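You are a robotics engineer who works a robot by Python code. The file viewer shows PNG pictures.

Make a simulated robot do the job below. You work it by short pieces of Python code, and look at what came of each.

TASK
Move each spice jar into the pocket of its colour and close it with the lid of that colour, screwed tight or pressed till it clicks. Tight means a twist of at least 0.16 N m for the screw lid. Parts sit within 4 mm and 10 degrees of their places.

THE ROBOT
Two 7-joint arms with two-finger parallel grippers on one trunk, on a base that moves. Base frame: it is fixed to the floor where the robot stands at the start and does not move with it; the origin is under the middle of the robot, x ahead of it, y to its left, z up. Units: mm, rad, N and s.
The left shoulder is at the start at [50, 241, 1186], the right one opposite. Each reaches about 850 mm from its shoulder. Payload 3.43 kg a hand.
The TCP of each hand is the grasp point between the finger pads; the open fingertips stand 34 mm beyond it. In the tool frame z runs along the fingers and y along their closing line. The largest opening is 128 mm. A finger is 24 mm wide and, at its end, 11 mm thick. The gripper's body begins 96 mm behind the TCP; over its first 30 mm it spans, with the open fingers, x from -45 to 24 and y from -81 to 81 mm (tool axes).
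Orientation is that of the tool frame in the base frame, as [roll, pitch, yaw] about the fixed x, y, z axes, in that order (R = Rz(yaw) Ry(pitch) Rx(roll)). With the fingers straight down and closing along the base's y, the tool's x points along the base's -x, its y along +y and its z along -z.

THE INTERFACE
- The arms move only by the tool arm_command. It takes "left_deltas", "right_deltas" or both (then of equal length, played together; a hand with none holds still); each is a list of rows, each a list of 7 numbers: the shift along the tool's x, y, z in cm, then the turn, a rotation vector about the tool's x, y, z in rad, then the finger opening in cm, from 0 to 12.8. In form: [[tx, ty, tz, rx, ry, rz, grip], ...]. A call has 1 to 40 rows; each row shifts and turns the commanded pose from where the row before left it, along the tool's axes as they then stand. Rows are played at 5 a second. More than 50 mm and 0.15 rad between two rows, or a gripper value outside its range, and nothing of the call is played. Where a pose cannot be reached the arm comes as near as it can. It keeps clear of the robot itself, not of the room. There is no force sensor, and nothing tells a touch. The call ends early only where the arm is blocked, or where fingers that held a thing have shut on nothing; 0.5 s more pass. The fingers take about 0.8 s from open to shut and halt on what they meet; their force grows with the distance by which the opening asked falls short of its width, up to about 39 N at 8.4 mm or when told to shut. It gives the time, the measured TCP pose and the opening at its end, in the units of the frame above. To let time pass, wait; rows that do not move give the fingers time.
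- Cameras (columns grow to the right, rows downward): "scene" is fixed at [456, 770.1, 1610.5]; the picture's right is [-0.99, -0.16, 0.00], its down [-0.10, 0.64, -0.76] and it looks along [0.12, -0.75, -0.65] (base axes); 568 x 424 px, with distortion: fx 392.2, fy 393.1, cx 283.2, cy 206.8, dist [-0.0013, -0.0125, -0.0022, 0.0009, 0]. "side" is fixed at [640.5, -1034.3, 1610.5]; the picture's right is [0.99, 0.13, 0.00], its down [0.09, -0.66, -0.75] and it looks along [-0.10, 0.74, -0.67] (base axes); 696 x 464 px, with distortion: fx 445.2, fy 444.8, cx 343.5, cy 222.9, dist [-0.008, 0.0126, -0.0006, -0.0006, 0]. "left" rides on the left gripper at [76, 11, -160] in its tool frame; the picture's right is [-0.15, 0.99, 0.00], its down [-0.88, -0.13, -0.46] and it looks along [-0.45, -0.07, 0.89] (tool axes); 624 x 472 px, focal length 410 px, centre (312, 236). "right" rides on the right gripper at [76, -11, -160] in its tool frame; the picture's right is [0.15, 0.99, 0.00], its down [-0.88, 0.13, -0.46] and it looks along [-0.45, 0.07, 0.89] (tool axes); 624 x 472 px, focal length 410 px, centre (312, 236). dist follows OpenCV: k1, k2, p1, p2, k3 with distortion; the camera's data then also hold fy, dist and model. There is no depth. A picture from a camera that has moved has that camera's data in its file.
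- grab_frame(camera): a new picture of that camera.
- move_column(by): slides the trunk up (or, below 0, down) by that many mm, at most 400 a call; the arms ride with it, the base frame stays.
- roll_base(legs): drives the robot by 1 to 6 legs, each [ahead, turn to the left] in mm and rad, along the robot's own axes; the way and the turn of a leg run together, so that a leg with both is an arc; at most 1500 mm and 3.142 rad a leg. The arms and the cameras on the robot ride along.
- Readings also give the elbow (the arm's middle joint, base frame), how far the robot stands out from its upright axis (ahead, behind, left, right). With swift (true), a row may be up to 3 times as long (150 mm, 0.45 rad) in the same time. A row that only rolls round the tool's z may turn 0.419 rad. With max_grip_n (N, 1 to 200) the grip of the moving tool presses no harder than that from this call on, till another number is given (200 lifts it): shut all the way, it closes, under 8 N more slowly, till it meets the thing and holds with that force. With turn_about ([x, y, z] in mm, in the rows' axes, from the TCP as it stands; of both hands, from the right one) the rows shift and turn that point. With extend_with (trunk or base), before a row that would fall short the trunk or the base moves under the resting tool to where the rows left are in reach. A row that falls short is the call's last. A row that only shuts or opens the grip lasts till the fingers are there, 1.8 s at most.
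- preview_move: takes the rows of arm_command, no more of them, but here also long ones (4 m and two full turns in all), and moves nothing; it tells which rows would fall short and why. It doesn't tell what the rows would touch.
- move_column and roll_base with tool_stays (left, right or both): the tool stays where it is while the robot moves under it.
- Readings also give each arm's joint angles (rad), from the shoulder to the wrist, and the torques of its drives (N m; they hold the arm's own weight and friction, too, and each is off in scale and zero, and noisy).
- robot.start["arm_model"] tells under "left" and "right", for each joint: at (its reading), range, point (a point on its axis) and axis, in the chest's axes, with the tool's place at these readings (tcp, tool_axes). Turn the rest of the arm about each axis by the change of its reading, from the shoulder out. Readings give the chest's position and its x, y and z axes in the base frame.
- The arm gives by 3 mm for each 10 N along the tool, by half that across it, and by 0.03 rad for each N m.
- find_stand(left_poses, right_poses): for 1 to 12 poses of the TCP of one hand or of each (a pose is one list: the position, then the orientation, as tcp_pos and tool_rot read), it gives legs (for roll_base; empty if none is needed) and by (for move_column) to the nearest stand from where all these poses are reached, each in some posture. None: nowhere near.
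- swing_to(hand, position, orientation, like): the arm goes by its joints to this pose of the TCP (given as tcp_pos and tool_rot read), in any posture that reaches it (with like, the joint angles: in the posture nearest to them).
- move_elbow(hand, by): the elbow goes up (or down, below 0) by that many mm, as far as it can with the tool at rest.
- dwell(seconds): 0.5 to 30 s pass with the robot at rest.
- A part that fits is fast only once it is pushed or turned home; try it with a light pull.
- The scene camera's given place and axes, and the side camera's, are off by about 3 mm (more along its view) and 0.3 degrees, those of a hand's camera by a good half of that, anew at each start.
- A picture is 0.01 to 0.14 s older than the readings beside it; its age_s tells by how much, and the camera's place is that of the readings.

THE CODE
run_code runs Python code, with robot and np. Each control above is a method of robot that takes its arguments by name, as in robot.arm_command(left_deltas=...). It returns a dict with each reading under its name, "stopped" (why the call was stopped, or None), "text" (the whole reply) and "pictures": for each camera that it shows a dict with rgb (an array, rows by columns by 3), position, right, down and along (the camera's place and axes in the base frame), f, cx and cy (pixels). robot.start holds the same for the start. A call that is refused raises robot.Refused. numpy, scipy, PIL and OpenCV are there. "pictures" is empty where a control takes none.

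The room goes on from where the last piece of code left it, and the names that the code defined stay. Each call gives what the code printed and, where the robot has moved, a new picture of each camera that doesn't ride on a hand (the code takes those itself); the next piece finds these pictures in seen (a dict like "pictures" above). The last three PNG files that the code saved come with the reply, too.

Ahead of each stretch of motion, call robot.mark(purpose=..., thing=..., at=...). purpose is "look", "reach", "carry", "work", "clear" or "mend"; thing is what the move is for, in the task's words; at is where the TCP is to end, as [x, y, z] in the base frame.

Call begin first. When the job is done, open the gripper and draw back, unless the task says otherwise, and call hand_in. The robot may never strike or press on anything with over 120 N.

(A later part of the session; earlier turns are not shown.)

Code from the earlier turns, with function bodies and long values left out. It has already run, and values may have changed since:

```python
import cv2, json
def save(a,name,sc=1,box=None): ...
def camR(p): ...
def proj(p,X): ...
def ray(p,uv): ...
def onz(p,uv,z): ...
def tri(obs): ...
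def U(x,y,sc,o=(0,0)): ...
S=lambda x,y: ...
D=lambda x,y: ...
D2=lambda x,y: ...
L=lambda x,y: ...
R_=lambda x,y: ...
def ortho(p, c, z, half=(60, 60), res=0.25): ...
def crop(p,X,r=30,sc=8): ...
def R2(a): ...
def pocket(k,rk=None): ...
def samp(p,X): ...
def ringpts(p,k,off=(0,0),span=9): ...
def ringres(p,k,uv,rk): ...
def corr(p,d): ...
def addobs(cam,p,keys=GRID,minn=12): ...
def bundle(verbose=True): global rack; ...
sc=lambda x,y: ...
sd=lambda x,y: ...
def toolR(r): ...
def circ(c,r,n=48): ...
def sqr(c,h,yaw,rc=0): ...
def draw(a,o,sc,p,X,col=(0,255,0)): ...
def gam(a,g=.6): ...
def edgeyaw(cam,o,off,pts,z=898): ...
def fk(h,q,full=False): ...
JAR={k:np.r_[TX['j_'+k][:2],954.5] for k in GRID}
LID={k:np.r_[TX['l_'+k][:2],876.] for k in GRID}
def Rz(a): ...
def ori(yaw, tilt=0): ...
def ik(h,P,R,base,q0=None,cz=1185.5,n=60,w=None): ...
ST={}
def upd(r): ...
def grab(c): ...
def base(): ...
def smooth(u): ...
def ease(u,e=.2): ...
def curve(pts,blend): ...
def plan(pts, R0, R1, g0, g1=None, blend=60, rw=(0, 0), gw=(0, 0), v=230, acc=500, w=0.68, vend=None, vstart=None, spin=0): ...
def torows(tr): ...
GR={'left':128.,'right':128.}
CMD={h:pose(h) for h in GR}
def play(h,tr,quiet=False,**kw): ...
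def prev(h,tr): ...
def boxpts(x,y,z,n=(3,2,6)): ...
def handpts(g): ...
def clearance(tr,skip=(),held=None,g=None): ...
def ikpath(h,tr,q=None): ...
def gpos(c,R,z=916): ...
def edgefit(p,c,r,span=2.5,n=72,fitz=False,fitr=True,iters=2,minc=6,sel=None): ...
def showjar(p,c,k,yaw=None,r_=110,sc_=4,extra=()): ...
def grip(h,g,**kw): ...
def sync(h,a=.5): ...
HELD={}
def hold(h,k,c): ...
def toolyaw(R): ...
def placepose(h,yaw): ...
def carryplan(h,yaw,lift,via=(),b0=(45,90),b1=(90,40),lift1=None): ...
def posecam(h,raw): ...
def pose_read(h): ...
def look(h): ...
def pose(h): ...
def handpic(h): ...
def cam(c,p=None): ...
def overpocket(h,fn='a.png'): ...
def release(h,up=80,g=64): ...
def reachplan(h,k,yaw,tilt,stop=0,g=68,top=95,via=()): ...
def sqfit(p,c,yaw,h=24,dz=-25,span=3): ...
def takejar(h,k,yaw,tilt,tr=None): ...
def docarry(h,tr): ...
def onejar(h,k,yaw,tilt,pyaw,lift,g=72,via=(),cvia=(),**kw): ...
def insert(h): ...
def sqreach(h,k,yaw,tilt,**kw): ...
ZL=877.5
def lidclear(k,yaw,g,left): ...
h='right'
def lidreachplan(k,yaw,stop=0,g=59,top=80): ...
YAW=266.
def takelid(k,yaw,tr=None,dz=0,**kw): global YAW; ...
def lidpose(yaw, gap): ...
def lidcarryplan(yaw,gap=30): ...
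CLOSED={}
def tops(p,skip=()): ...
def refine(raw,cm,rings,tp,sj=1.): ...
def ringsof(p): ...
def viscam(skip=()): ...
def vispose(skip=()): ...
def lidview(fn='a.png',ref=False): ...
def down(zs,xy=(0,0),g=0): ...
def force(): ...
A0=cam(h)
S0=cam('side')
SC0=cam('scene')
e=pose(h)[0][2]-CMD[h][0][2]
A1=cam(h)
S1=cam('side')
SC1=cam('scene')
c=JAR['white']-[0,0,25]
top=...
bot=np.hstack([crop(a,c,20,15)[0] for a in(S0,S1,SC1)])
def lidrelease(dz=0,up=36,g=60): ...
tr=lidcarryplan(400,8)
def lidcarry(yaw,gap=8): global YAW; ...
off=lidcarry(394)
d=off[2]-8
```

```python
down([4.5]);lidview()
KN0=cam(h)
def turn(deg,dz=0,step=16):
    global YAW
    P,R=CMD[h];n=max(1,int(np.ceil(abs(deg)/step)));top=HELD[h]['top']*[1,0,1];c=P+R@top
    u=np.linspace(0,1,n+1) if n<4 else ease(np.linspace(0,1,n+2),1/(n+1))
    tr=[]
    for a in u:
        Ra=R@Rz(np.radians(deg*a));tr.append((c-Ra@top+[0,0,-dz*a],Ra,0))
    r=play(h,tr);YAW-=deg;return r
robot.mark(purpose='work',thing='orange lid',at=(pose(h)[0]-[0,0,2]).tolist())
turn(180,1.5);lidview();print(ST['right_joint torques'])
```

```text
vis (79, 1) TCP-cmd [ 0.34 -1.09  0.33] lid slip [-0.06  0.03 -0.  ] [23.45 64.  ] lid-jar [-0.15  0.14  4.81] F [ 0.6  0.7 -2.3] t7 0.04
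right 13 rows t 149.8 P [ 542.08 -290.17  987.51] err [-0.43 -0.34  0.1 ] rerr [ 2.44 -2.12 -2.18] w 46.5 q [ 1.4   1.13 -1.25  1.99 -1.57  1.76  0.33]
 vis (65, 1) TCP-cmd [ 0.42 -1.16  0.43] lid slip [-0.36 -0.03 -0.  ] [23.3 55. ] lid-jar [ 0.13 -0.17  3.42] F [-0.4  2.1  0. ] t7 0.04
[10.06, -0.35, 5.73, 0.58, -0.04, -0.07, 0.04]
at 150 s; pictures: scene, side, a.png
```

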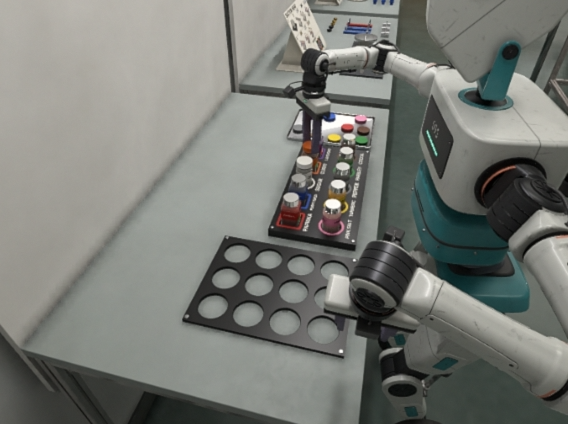

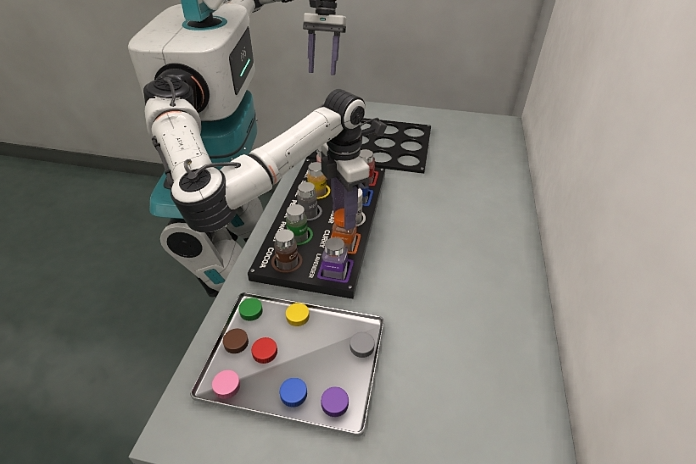

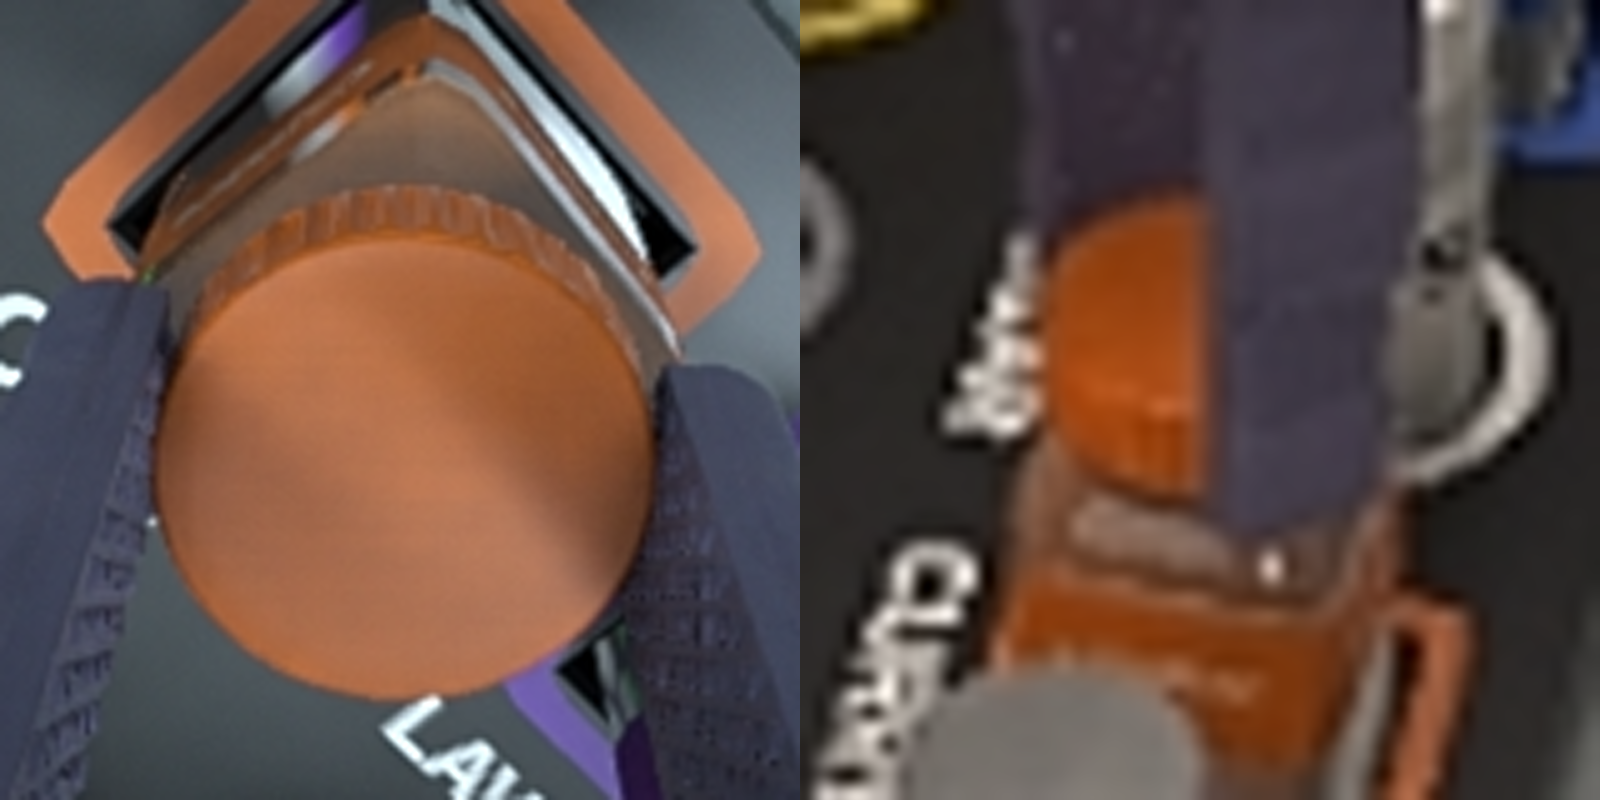

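```python
def knurl(p):
    H=HELD[h];P,R=pose(h);a=np.radians(np.arange(-55,55,.1));z=np.arange(0,16,.2)
    Q=H['top']+np.stack(np.broadcast_arrays(23.5*np.cos(a)[None],23.5*np.sin(a)[None],z[:,None]),-1)
    return np.clip(samp(p,P+Q@R.T)[0],0,255).astype(np.uint8)
KS=[knurl(cam(h))]
for deg in(80,22,22,20):
    r=turn(deg,deg/120);lidview();KS.append(knurl(cam(h)))
    if ST['right_joint torques'][6]>.3 or r['stopped']: break
print(YAW);save(gam(np.vstack(KS)),'b.png')
```

```text
right 6 rows t 151.4 P [ 543.07 -289.25  987.84] err [ 0.49 -0.08  1.1 ] rerr [-5.32 -1.85  2.42] w 46.5 q [ 1.4   1.13 -1.25  1.99 -1.57  1.76  1.73]
 vis (78, 2) TCP-cmd [ 0.34 -0.88  0.35] lid slip [-0.29  0.15 -0.  ] [23.36 60.  ] lid-jar [-0.16 -0.08  2.67] F [-0.5  2.5  0.6] t7 0.07
right 2 rows t 152.3 P [ 542.6  -288.79  987.61] err [-0.15  0.28  1.05] rerr [-3.3  -2.71 -0.95] w 46.5 q [ 1.39  1.13 -1.24  1.99 -1.58  1.76  2.12]
 vis (38, 0) TCP-cmd [-0.06 -1.06  0.43] lid slip [-0.2  -0.04 -0.  ] [23.4 52. ] lid-jar [-0.57 -0.15  2.57] F [-0.6 -0.   0.9] t7 0.04
right 2 rows t 153.0 P [ 542.45 -289.41  986.89] err [-0.49 -0.38  0.52] rerr [-1.87  0.05 -1.98] w 46.5 q [ 1.4   1.13 -1.25  1.99 -1.57  1.75  2.5 ]
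 vis (54, 1) TCP-cmd [ 0.16 -1.23  0.03] lid slip [-0.15  0.16 -0.  ] [23.31 63.  ] lid-jar [-0.41 -0.21  1.98] F [ 0.1  0.8 -1.8] t7 0.03
right 2 rows t 153.8 P [ 542.8  -289.64  987.29] err [-0.32 -0.58  1.08] rerr [-0.14 -2.39 -2.26] w 46.5 q [ 1.4   1.13 -1.24  1.99 -1.57  1.75  2.85]
 vis (62, 2) TCP-cmd [ 0.06 -1.28 -0.01] lid slip [-0.21  0.02 -0.  ] [23.29 61.  ] lid-jar [-0.45 -0.17  1.78] F [-0.2  0.6 -0.3] t7 0.06
70
at 154 s; pictures: scene, side, a.png, b.png
```

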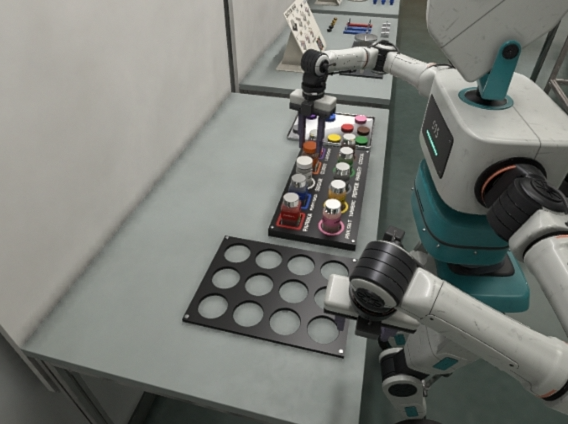

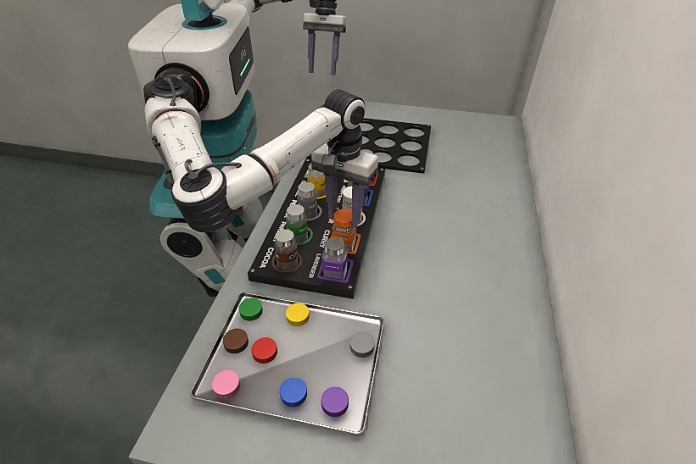

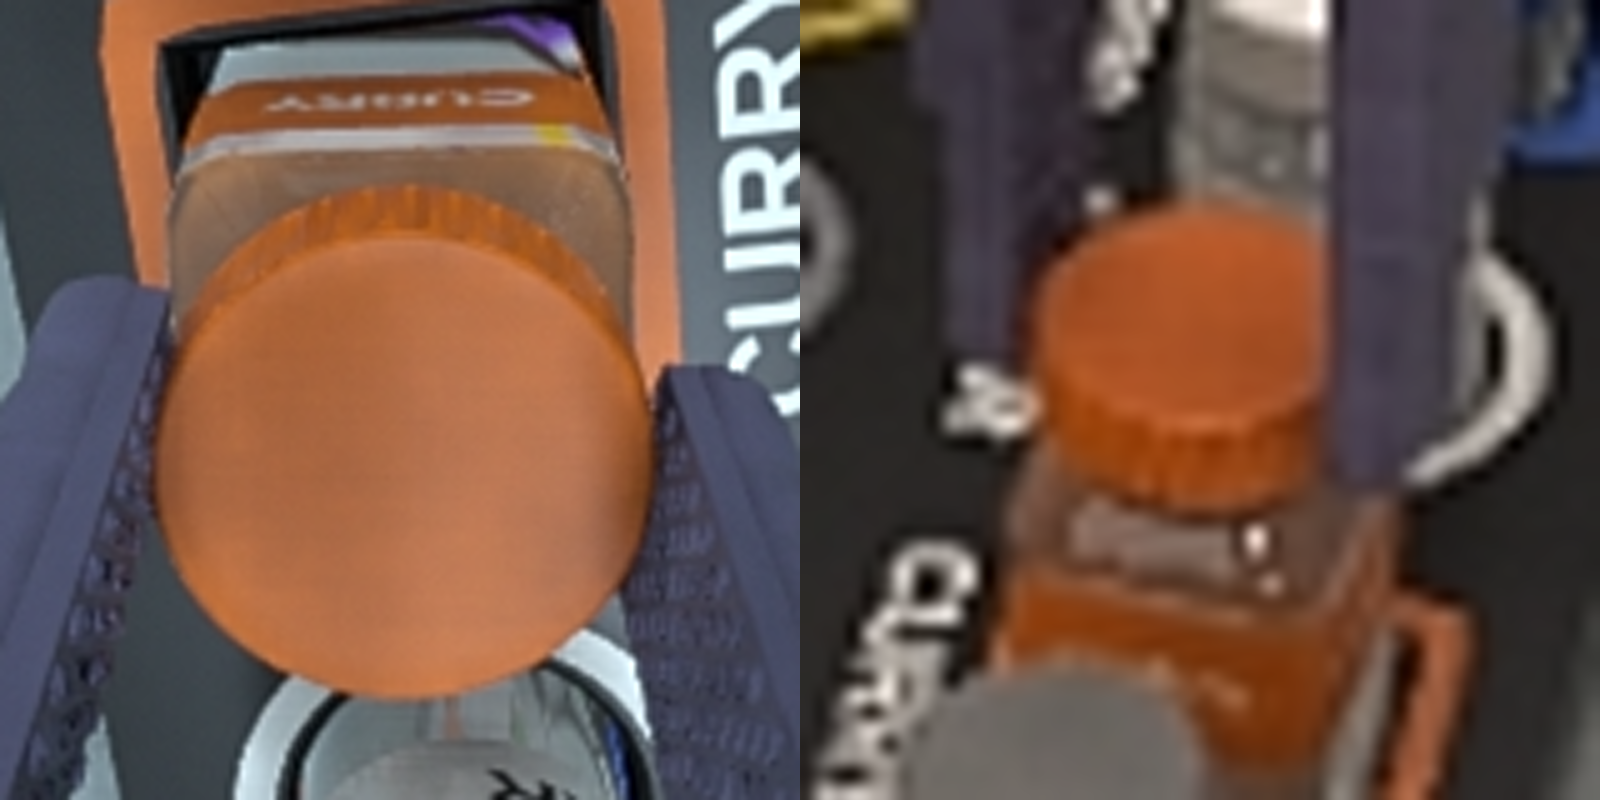

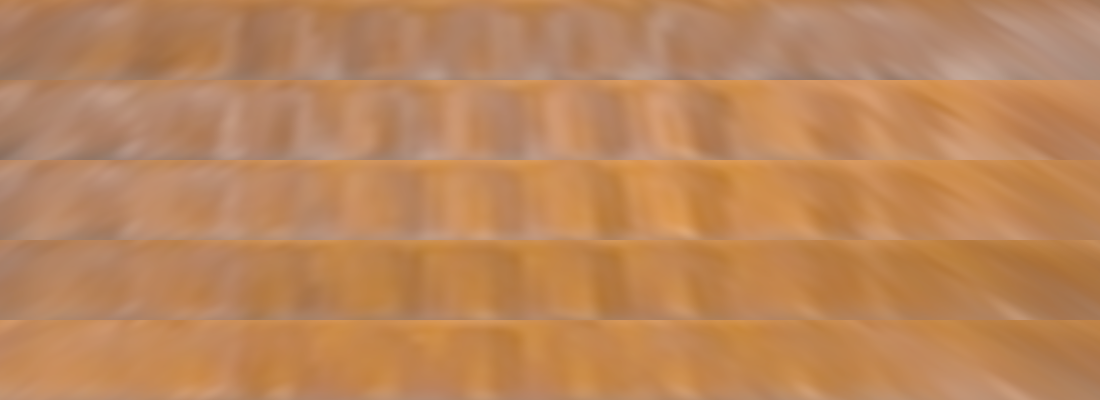

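```python
def regrip(deg,dz=0):
    global YAW
    H=HELD[h];k=H['k'];P,R=CMD[h];n=int(np.ceil(deg/21));top=H['top']*[1,0,1];c=P+R@top
    tr=[(P,R,0),(P,R,58)]
    for a in ease(np.linspace(0,1,n+2),1/(n+1))[1:]:
        Ra=R@Rz(np.radians(-deg*a));tr.append((c-Ra@(top*[1-a,0,1])+[0,0,dz*a],Ra,58))
    play(h,tr);YAW+=deg
    P,R,p,n=vispose([k]);f=edgefit(p,JAR[k]+[0,0,2.4],23.3,span=3);print('free TCP-cmd',P-CMD[h][0],'lid',f[0]-JAR[k],f[1:],'t7',ST['right_joint torques'][6])
    for c_ in('side','scene'): print(c_,edgefit(cam(c_),JAR[k]+[0,0,2.4],23.3,span=4)[0]-JAR[k])
    grip(h,0)
    P,R,p,n=vispose([k]);f=edgefit(p,JAR[k]+[0,0,2.4],23.3,span=3);H['top']=R.T@(f[0]-P);H['R']=R;print('in hand',H['top'])
regrip(180,1.0);lidview()
```

```text
right 11 rows t 156.6 P [ 543.62 -288.44  987.26] err [0.67 1.1  0.05] rerr [-2.65 -4.18  6.32] w 58.3 q [ 1.39  1.13 -1.24  1.99 -1.58  1.76 -0.3 ]
free TCP-cmd [ 0.6   0.24 -0.29] lid [-0.54 -0.85  2.4 ] (np.float64(23.2635057878052), 59, 0.1388677143632968) t7 -0.03
side [-0.5   0.11  2.4 ]
scene [-0.01 -1.11  2.4 ]
grip 46.3 t 158.2 [ 543.36 -288.13  987.4 ]
in hand [-2.29  0.17 23.3 ]
 vis (36, 1) TCP-cmd [ 0.41  0.21 -0.21] lid slip [ 0.  0. -0.] [23.23 66.  ] lid-jar [-0.53 -0.99  2.4 ] F [-0.4  0.2  1.2] t7 -0.07
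at 158 s; pictures: scene, side, a.png
```

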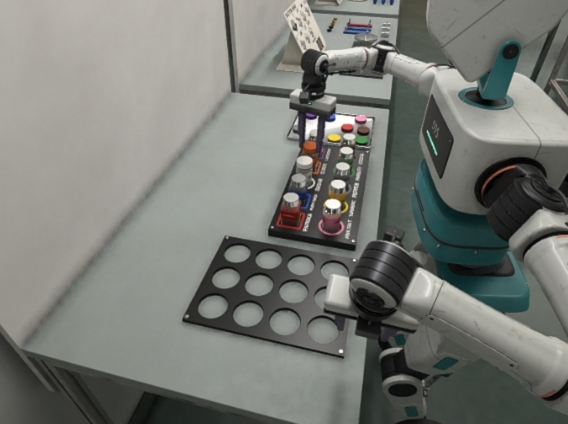

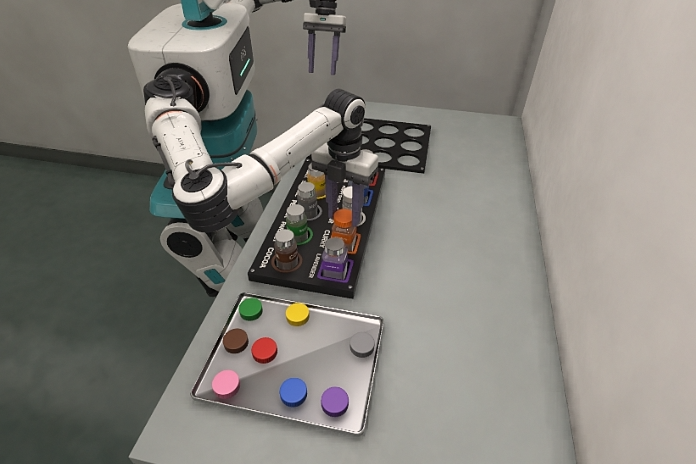

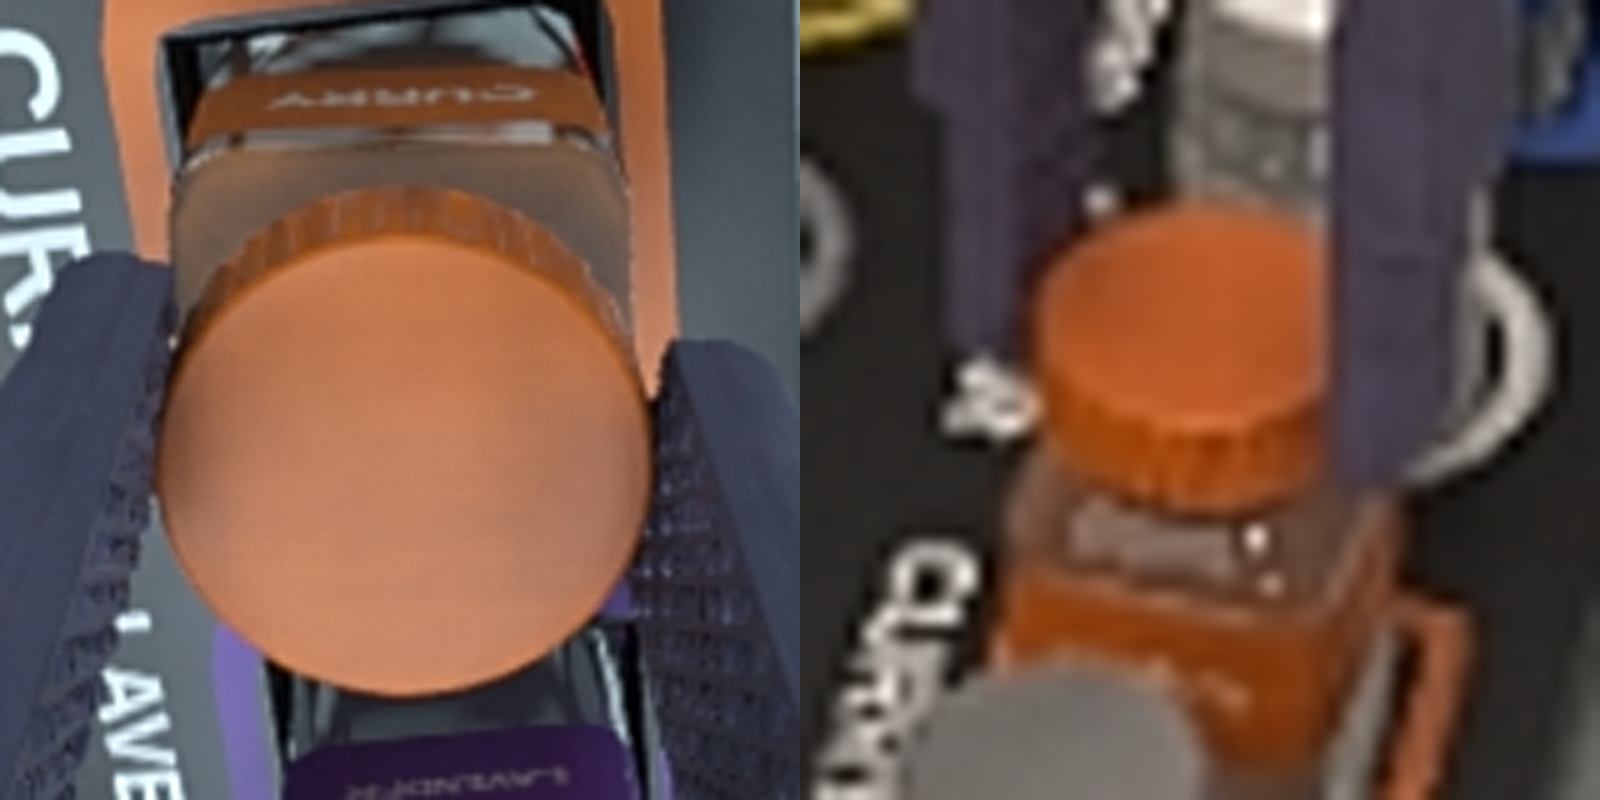

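```python
KS=[knurl(cam(h))]
for deg in(30,30,30,30,30,25):
    r=turn(deg,deg/100);lidview();KS.append(knurl(cam(h)))
    if ST['right_joint torques'][6]>.13 or r['stopped']: break
print(YAW);save(gam(np.vstack(KS)),'b.png')
```

```text
right 2 rows t 159.3 P [ 543.97 -289.42  987.48] err [0.06 0.8  0.58] rerr [-0.89 -1.59  4.99] w 46.3 q [ 1.41  1.13 -1.26  1.98 -1.57  1.75  0.22]
 vis (59, 0) TCP-cmd [0.43 0.11 0.32] lid slip [-0.02 -0.11 -0.  ] [23.2 58. ] lid-jar [-0.61 -1.14  2.63] F [ 0.2 -0.4  0.4] t7 0.27
220
at 159 s; pictures: scene, side, a.png, b.png
```

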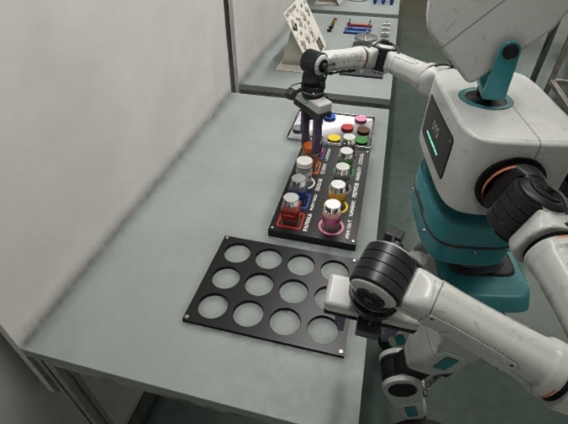

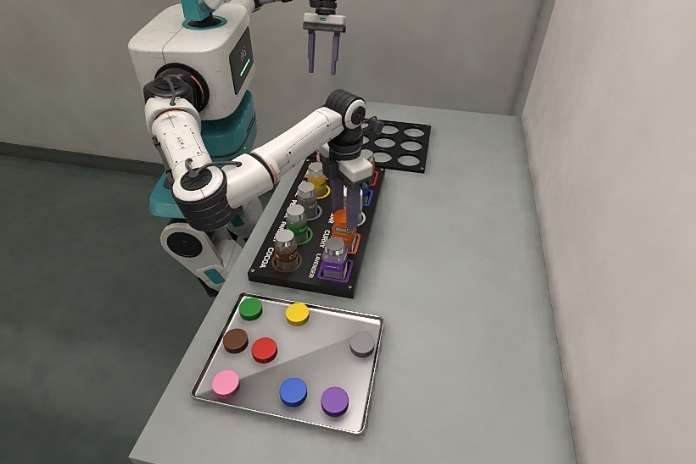

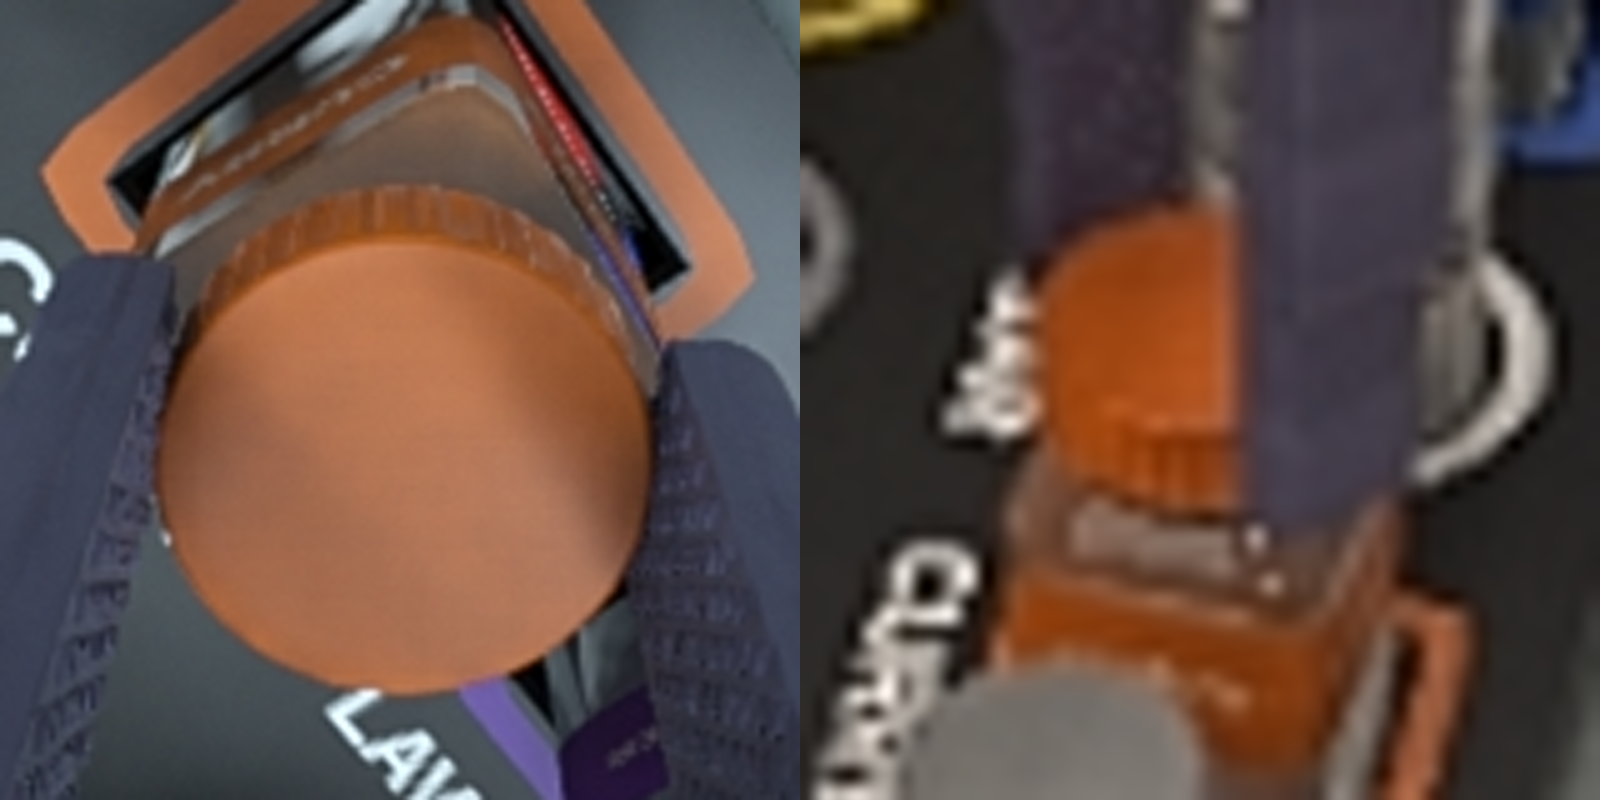

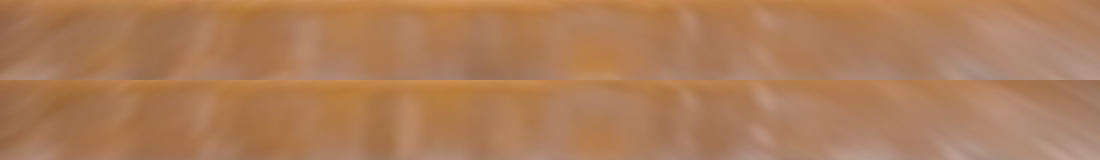

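```python
r=turn(10,0);lidview();KS.append(knurl(cam(h)));save(gam(np.vstack(KS)),'b.png')
```

```text
right 1 rows t 159.8 P [ 544.03 -289.87  986.78] err [-0.11  0.68 -0.13] rerr [ 0.06 -0.45 11.01] w 46.3 q [ 1.41  1.13 -1.26  1.98 -1.57  1.75  0.39]
 vis (69, 1) TCP-cmd [ 0.42  0.01 -0.15] lid slip [-0.03 -0.09 -0.  ] [23.15 54.  ] lid-jar [-0.67 -1.24  2.15] F [ 0.1 -3.8  0.6] t7 0.33
at 160 s; pictures: scene, side, a.png, b.png
```

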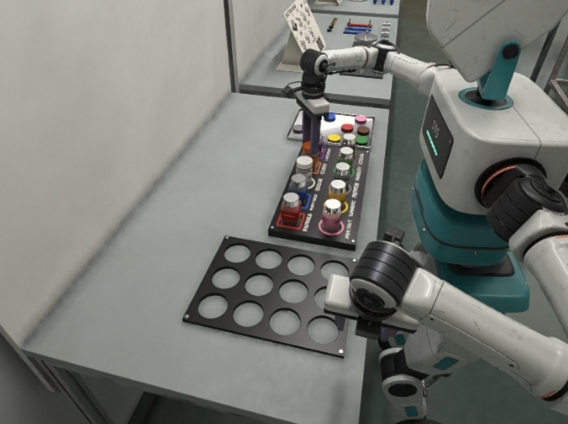

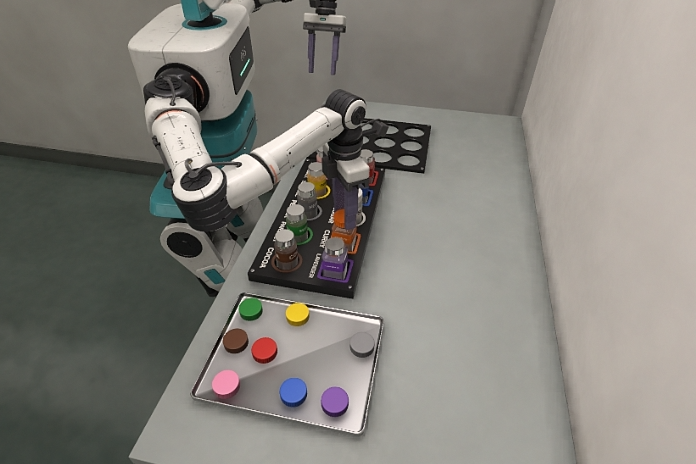

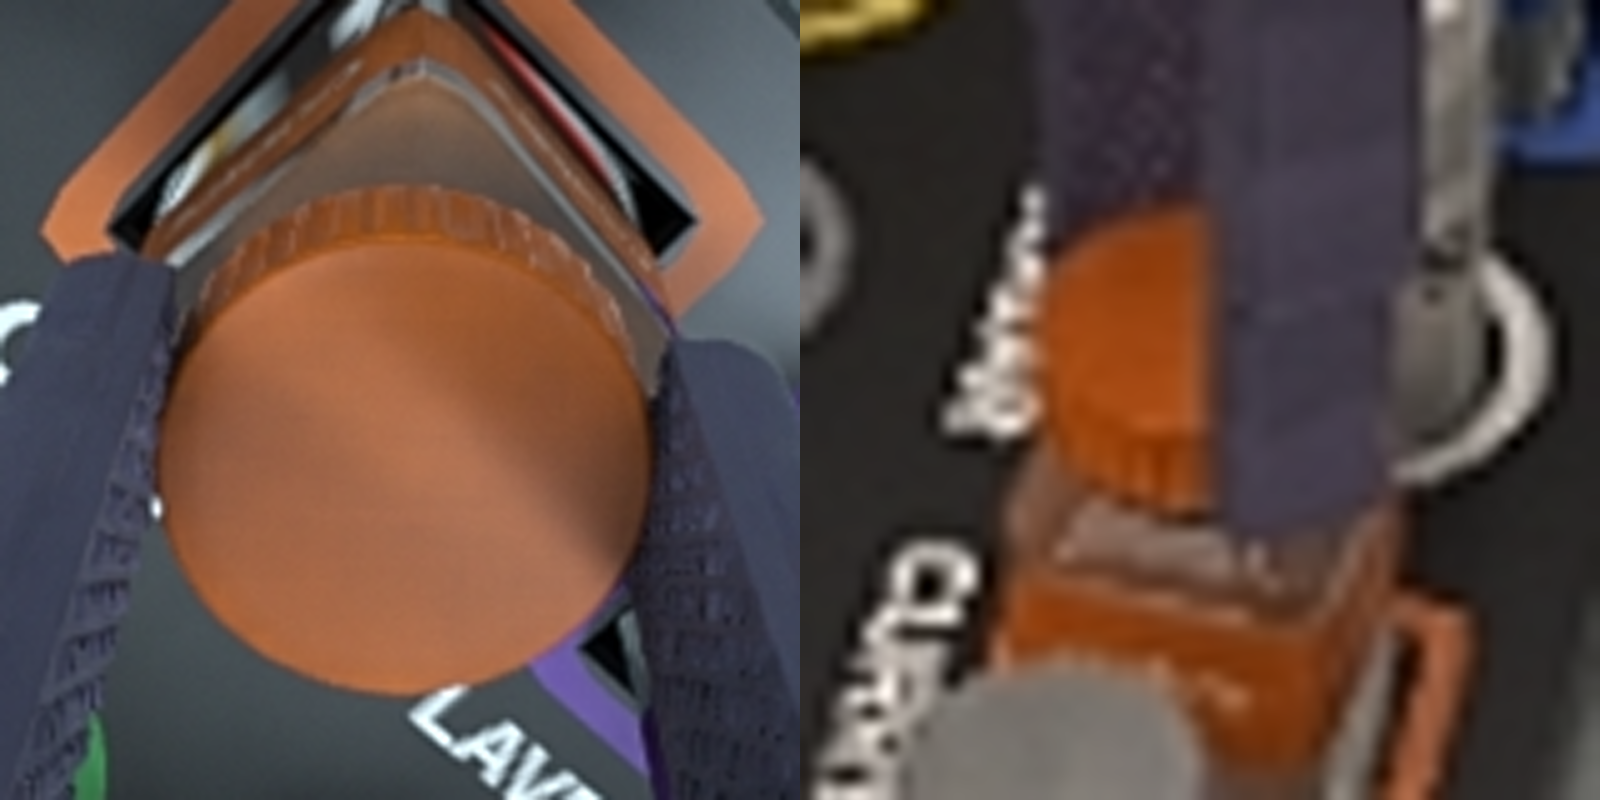

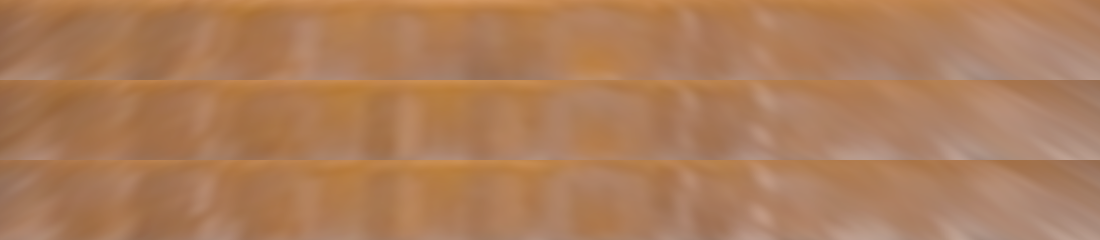

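```python
def jarprofile():
    H=HELD[h];P,R=pose(h);p=cam(h);a=np.radians(np.arange(-35,35,.5));z=np.arange(20,75,.2)
    Q=H['top']+np.stack(np.broadcast_arrays(24*np.cos(a)[None],24*np.sin(a)[None],z[:,None]),-1)
    return samp(p,P+Q@R.T)[0]
def shift(A,B):
    sh=np.arange(-15,36);n=len(A)-75;a=A[20:20+n];a=a-a.mean((0,1))
    cc=[]
    for d in sh:
        b=B[20+d:20+d+n];b=b-b.mean((0,1));cc.append((a*b).sum()/np.sqrt((a*a).sum()*(b*b).sum()))
    return sh[np.argmax(cc)]*.2,float(max(cc))
def press(off,over=10):
    k=HELD[h]['k'];assert np.linalg.norm(off[:2])<2.6
    robot.mark(purpose='work',thing=k+' lid',at=(pose(h)[0]-[0,0,off[2]-2.4]).tolist())
    d=off[2]-2.4
    down([d*.3,d*.7,d+1,d+over*.7,d+over],xy=-.7*off[:2]);o=lidview()
    A=jarprofile();I0=[cam(c) for c in(h,'side','scene')]
    assert abs(o[2]-2.4)<1.8
    e=vispose([k])[0][2]-CMD[h][0][2]
    down([-e*.8,-e-5]);o1=lidview()
    B=jarprofile();I1=[cam(c) for c in(h,'side','scene')];sf=shift(A,B);print('lifted',round(o1[2]-o[2],1),'jar stayed behind by',sf)
    c=JAR[k]-[0,0,25]
    save(np.vstack([np.hstack([cv2.resize(I[0]['rgb'][105:205,265:365],None,fx=4,fy=4,interpolation=cv2.INTER_CUBIC),crop(I[1],c,20,10)[0],crop(I[2],c,20,10)[0]]) for I in(I0,I1)]),'a.png')
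    return abs(sf[0])<1.1 and o1[2]-o[2]>3,o1[2]-o[2]
def presslid(k,yaw,pyaw):
    tr=lidreachplan(k,yaw)
    assert clearance(tr)[0]>12 and 'every row' in prev(h,tr)
    assert takelid(k,yaw,tr,max_grip_n=200)
    ok,up=press(lidcarry(pyaw))
    assert ok
    lidrelease(-up-.7)
lidrelease()
presslid('grey',176,235)
```

```text
right 4 rows t 161.2 P [ 543.85 -290.69 1022.34] err [-0.29 -0.14 -0.57] rerr [-0.02 -0.08  0.65] w 60.4 q [ 1.47  1.11 -1.21  1.96 -1.51  1.84  0.4 ]
closed orange (69, 2) [-0.2  -0.19 80.09] [23.19 57.    0.11]
plan 12 (np.float64(25.4), 'orange', 0) (array([1.12, 1.27, 0.74, 0.56, 1.35, 0.22, 2.6 ]), np.float64(0.0)) every row is in reach
right 12 rows t 164.7 P [ 613.63 -553.3   900.15] err [ 1.32 -0.47  0.65] rerr [0.05 0.41 5.57] w 46.1 q [ 1.26  1.25 -1.31  1.17 -1.65  1.5   0.06]
lid [-1.  -0.6  0. ] [23.59 51.    0.14] in hand [-2.3   0.28 22.65]
plan 15 (np.float64(6.0), 'grey', 13) (array([1.02, 1.2 , 0.82, 0.17, 1.22, 0.2 , 2.54]), np.float64(0.0)) every row is in reach
right 14 rows t 168.0 P [ 438.97 -191.61 1006.94] err [-0.52  0.94 -0.  ] rerr [2.54 0.93 3.03] w 46.1 q [ 1.48  0.96 -1.25  2.35 -1.43  1.78  0.51]
 vis (52, 3) TCP-cmd [ 0.77  0.16 -0.04] lid slip [-0.32  0.08 -0.  ] [23.27 47.  ] lid-jar [ 0.78  0.19 22.96] F [0. 0. 0.] t7 -0.05
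 vis (52, 2) TCP-cmd [ 0.3  -0.2   8.24] lid slip [-0.33 -0.09  0.  ] [23.28 53.  ] lid-jar [-0.2  -0.39  0.68] F [  1.2   0.7 -20.7] t7 -0.02
 vis (55, 2) TCP-cmd [ 1.05  0.54 -1.21] lid slip [-0.37 -0.13 -0.  ] [23.28 52.  ] lid-jar [0.52 0.41 4.47] F [-1.3 -1.1  4.8] t7 0.05
lifted 3.8 jar stayed behind by (np.float64(0.2), 0.5744876861572266)
right 5 rows t 171.8 P [ 439.59 -192.25 1021.66] err [0.66 0.44 0.52] rerr [ 0.47 -0.06  1.9 ] w 59.8 q [ 1.5   0.96 -1.21  2.34 -1.39  1.81  0.51]
closed grey (43, 3) [ 0.41  0.11 80.09] [23.1  58.    0.12]
at 172 s; pictures: scene, side, b.png, a.png
```

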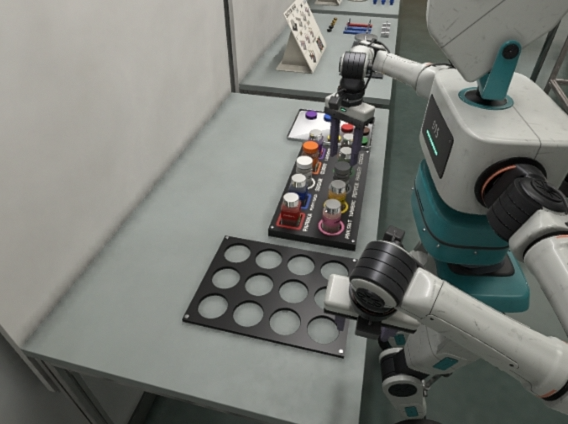

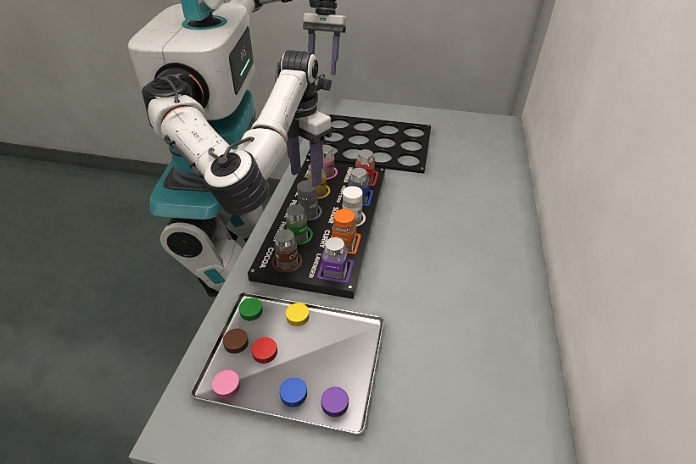

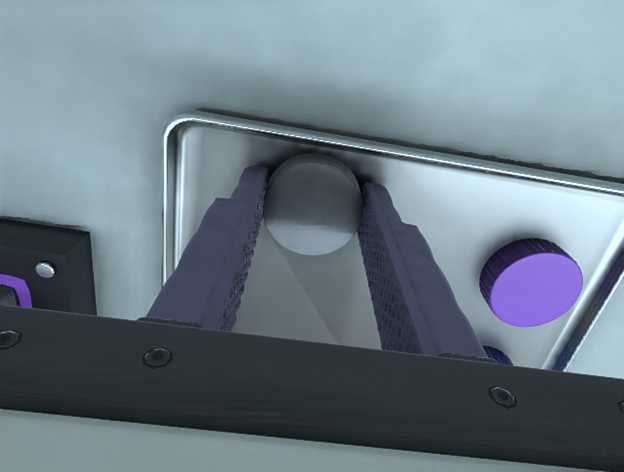

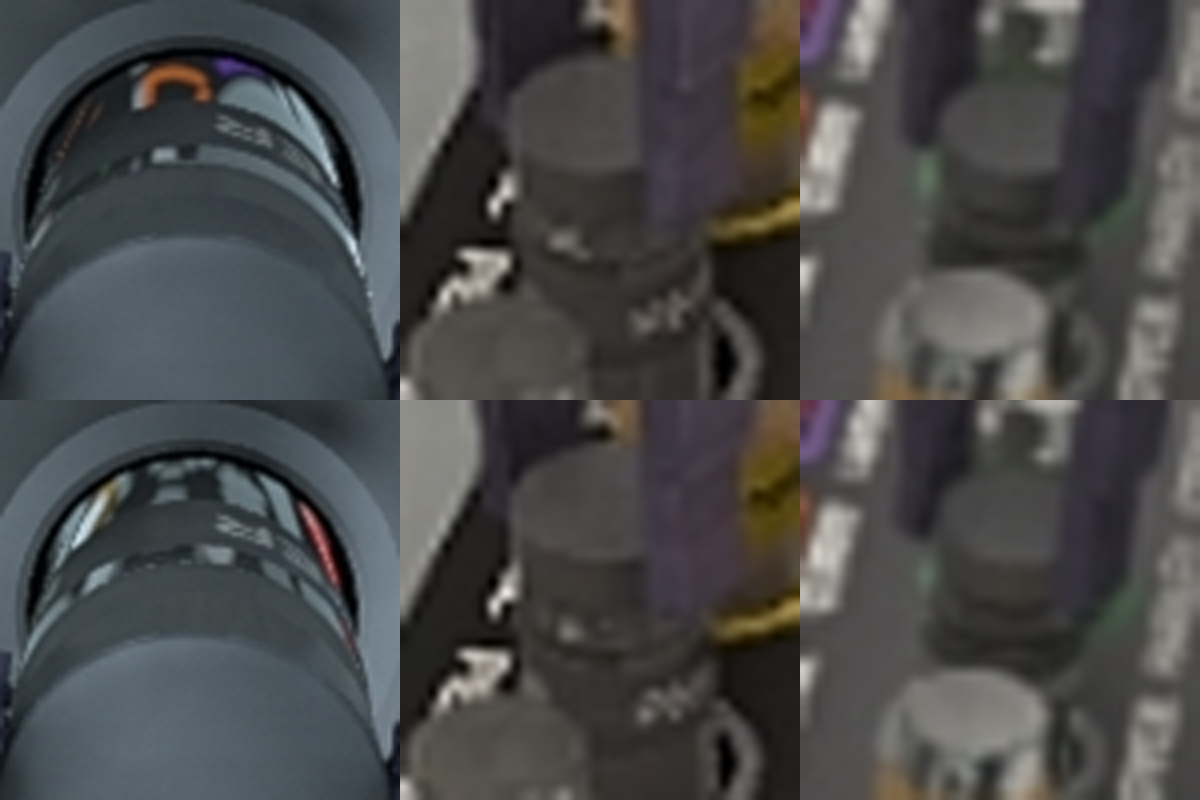

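```python
def takelid(k,yaw,tr=None,dz=0,**kw):
    global YAW
    Rg=ori(yaw);G=np.r_[LID[k][:2],ZL+22+dz]
    if tr is None:
        sync(h,.3);P,R=CMD[h];tr=plan([P,G],R,Rg,GR[h],acc=400)
    r=play(h,tr+[(G,Rg,0.)],**kw);YAW=yaw
    P,R=pose(h);p=cam(h);zi=21.2+dz+.4*(P[2]-G[2]);f=edgefit(p,P+zi*R[:,2],23.3,span=3.5)
    HELD[h]=dict(k=k,top=R.T@(f[0]-P),R=R,r=f[1],pts=(circ(f[0]-[0,0,15],23.5,16)-P)@R)
    print('lid',f[0]-LID[k],np.round(f[1:],2),'in hand',HELD[h]['top']);sync(h,.3)
    save(p['rgb'],'b.png')
    return 43<ST[h+'_gripper_width']<48.5 and not r['stopped'] and f[2]>42
def windyaw():
    y=YAW+30;tr=[(*CMD[h],0),(*lidpose(y,8),0)];tr=plan([tr[0][0],tr[1][0]],tr[0][1],tr[1][1],0)
    q=ikpath(h,tr)[0];return float(round(y+np.degrees(q[6]+2.8)))
def screwstart(k,yaw):
    tr=lidreachplan(k,yaw)
    assert clearance(tr)[0]>12 and 'every row' in prev(h,tr)
    assert takelid(k,yaw,tr,max_grip_n=14)
    py=windyaw();print('place yaw',py)
    off=lidcarry(py);assert np.linalg.norm(off[:2])<2.6
    d=off[2]-3.8
    down([d*.3,d*.7,d*.9,d],xy=-.7*off[:2]);o=lidview()
    assert 3.5<o[2]<7.5
    robot.mark(purpose='work',thing=k+' lid',at=(pose(h)[0]-[0,0,3]).tolist())
    deg=min(310,np.degrees(2.8-ST['right_joint angles'][6]))
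    turn(deg,deg/120,step=20);lidview();return deg
def screwend(back=75,first=45):
    regrip(back,1.0)
    turn(first,.3,step=16);lidview();tot=first
    while ST['right_joint torques'][6]<.29 and ST['right_joint angles'][6]<2.72:
        turn(12,.05);lidview();tot+=12
    print('second stroke',tot,'torque',ST['right_joint torques'][6])
    return ST['right_joint torques'][6]>=.29
print(screwstart('purple',298))
```

```text
plan 17 (np.float64(24.5), 'grey', 0) (array([1.08, 1.06, 0.74, 0.18, 1.29, 0.2 , 0.52]), np.float64(0.0)) every row is in reach
right 17 rows t 177.1 P [ 576.27 -672.44  899.66] err [-0.84  0.21  0.16] rerr [-0.38 -0.52  3.23] w 46.1 q [ 1.24  1.26 -1.25  0.78 -1.65  1.5  -2.48]
lid [-0.76  0.15  0.89] [23.17 61.    0.1 ] in hand [-0.08  0.04 21.26]
place yaw 378.0
plan 16 (np.float64(6.0), 'purple', 14) (array([1.09, 1.14, 0.85, 0.59, 1.15, 0.19, 0.17]), np.float64(0.0)) every row is in reach
right 15 rows t 180.5 P [ 534.23 -379.87 1005.31] err [-0.23 -0.02 -0.25] rerr [ 1.62  3.18 -3.03] w 46.1 q [ 1.42  1.35 -1.22  1.93 -1.53  1.77 -2.8 ]
 vis (57, 1) TCP-cmd [ 0.3  -0.16 -0.82] lid slip [-0.    0.09  0.  ] [23.17 61.  ] lid-jar [ 0.23 -0.13 22.18] F [0. 0. 0.] t7 0.0
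 vis (41, 0) TCP-cmd [ 0.81 -0.32  1.31] lid slip [-0.03  0.12  0.  ] [23.18 62.  ] lid-jar [ 0.62 -0.17  5.93] F [ 0.9 -1.9 -4.8] t7 -0.08
right 17 rows t 185.4 P [ 534.51 -378.75  985.4 ] err [0.17 1.06 0.8 ] rerr [ 0.95 -1.88  1.87] w 46.1 q [ 1.34  1.35 -1.2   1.94 -1.56  1.72  2.61]
 vis (37, 2) TCP-cmd [1.11 0.1  0.9 ] lid slip [-0.1   0.04  0.  ] [23.02 62.  ] lid-jar [0.97 0.18 2.94] F [ 0.5 -1.9 -4.5] t7 0.05
310
at 185 s; pictures: scene, side, b.png, a.png
```

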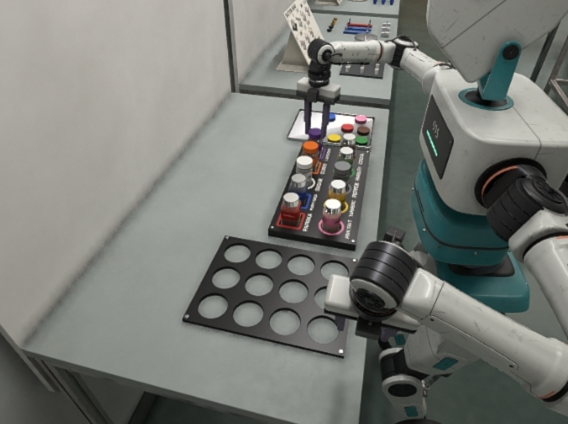

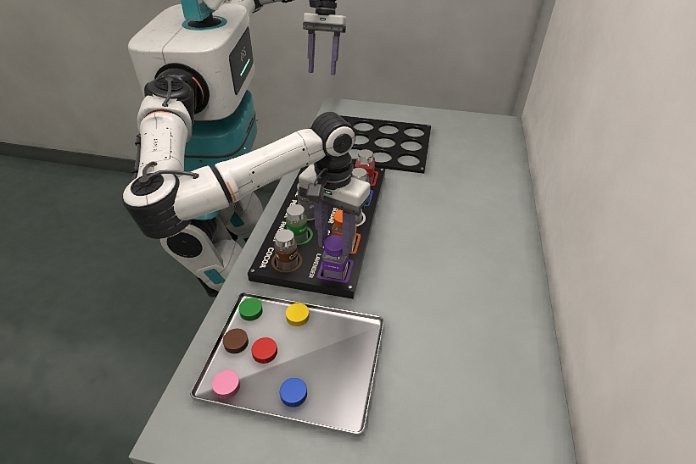

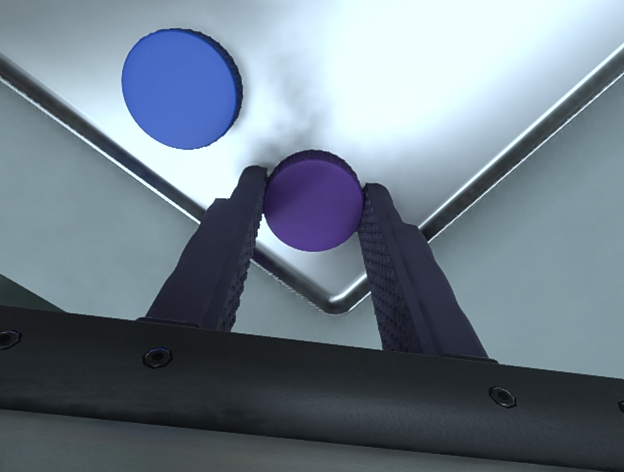

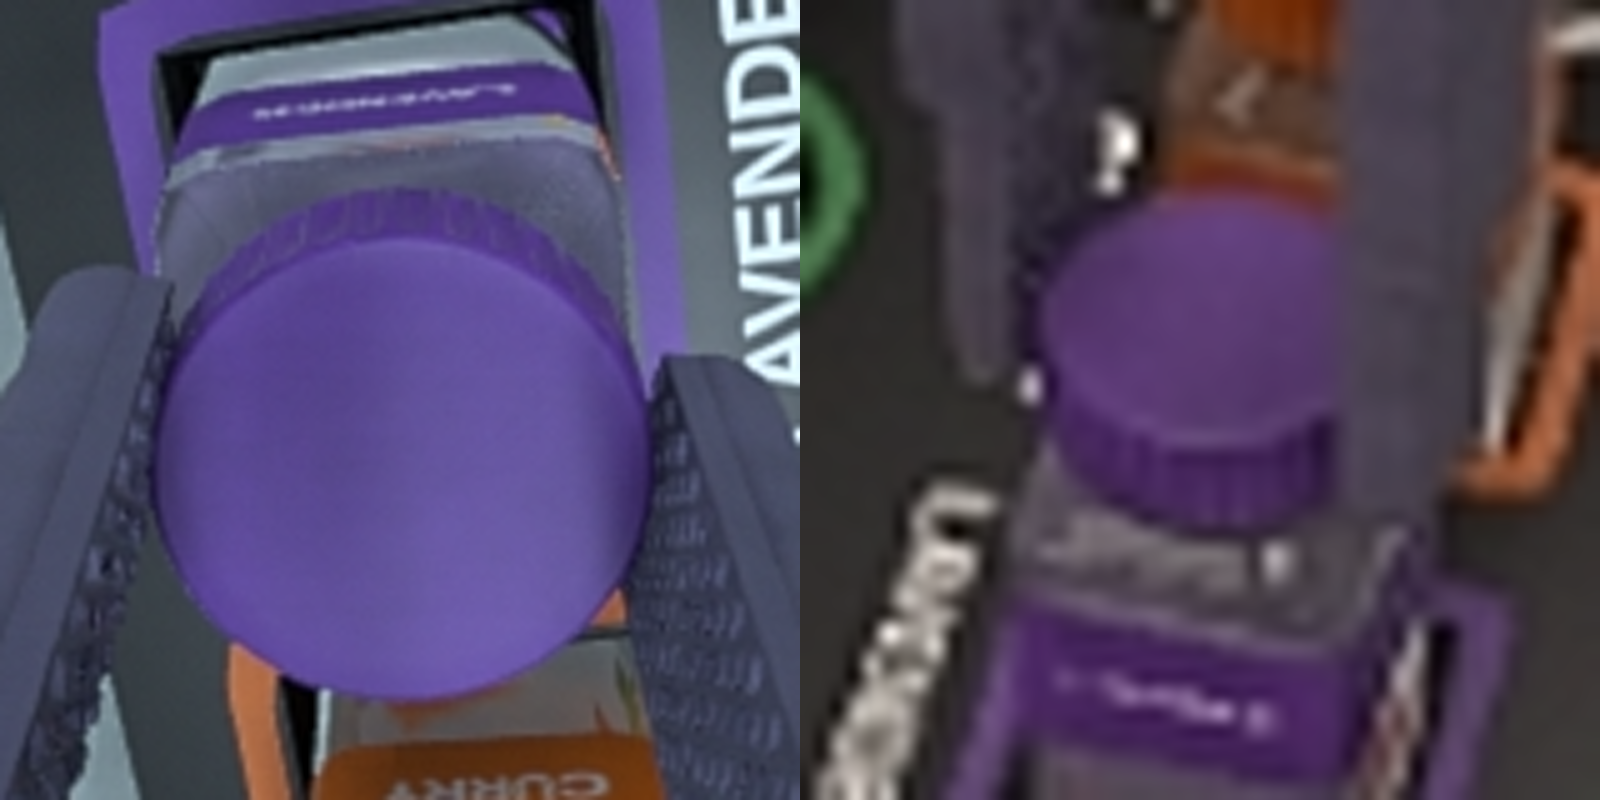

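```python
ok=screwend(80,52);print(ok,YAW)
```

```text
right 6 rows t 187.3 P [ 535.05 -380.27  983.89] err [ 0.68 -0.54 -1.72] rerr [ 3.01 -3.29  2.34] w 58.3 q [ 1.33  1.36 -1.19  1.94 -1.57  1.72  1.21]
free TCP-cmd [ 0.71 -1.38 -1.88] lid [0.48 0.19 2.4 ] (np.float64(23.16736758823387), 59, 0.09699322767325569) t7 0.01
side [2.68 0.68 2.4 ]
scene [1.63 0.69 2.4 ]
grip 45.9 t 188.9 [ 534.62 -379.77  984.94]
in hand [-1.02  0.28 20.58]
right 5 rows t 190.4 P [ 534.7  -379.92  983.96] err [ 1.09  0.29 -1.34] rerr [-0.33 -0.51  1.77] w 45.9 q [ 1.38  1.36 -1.24  1.94 -1.56  1.71  2.12]
 vis (26, 1) TCP-cmd [ 1.41 -0.46 -1.41] lid slip [ 0.3  -0.04  0.  ] [23.15 64.  ] lid-jar [0.13 0.08 2.01] F [ 1.  -3.3 -0.3] t7 0.3
second stroke 52 torque 0.3
True 96.0
at 190 s; pictures: scene, side, a.png
```

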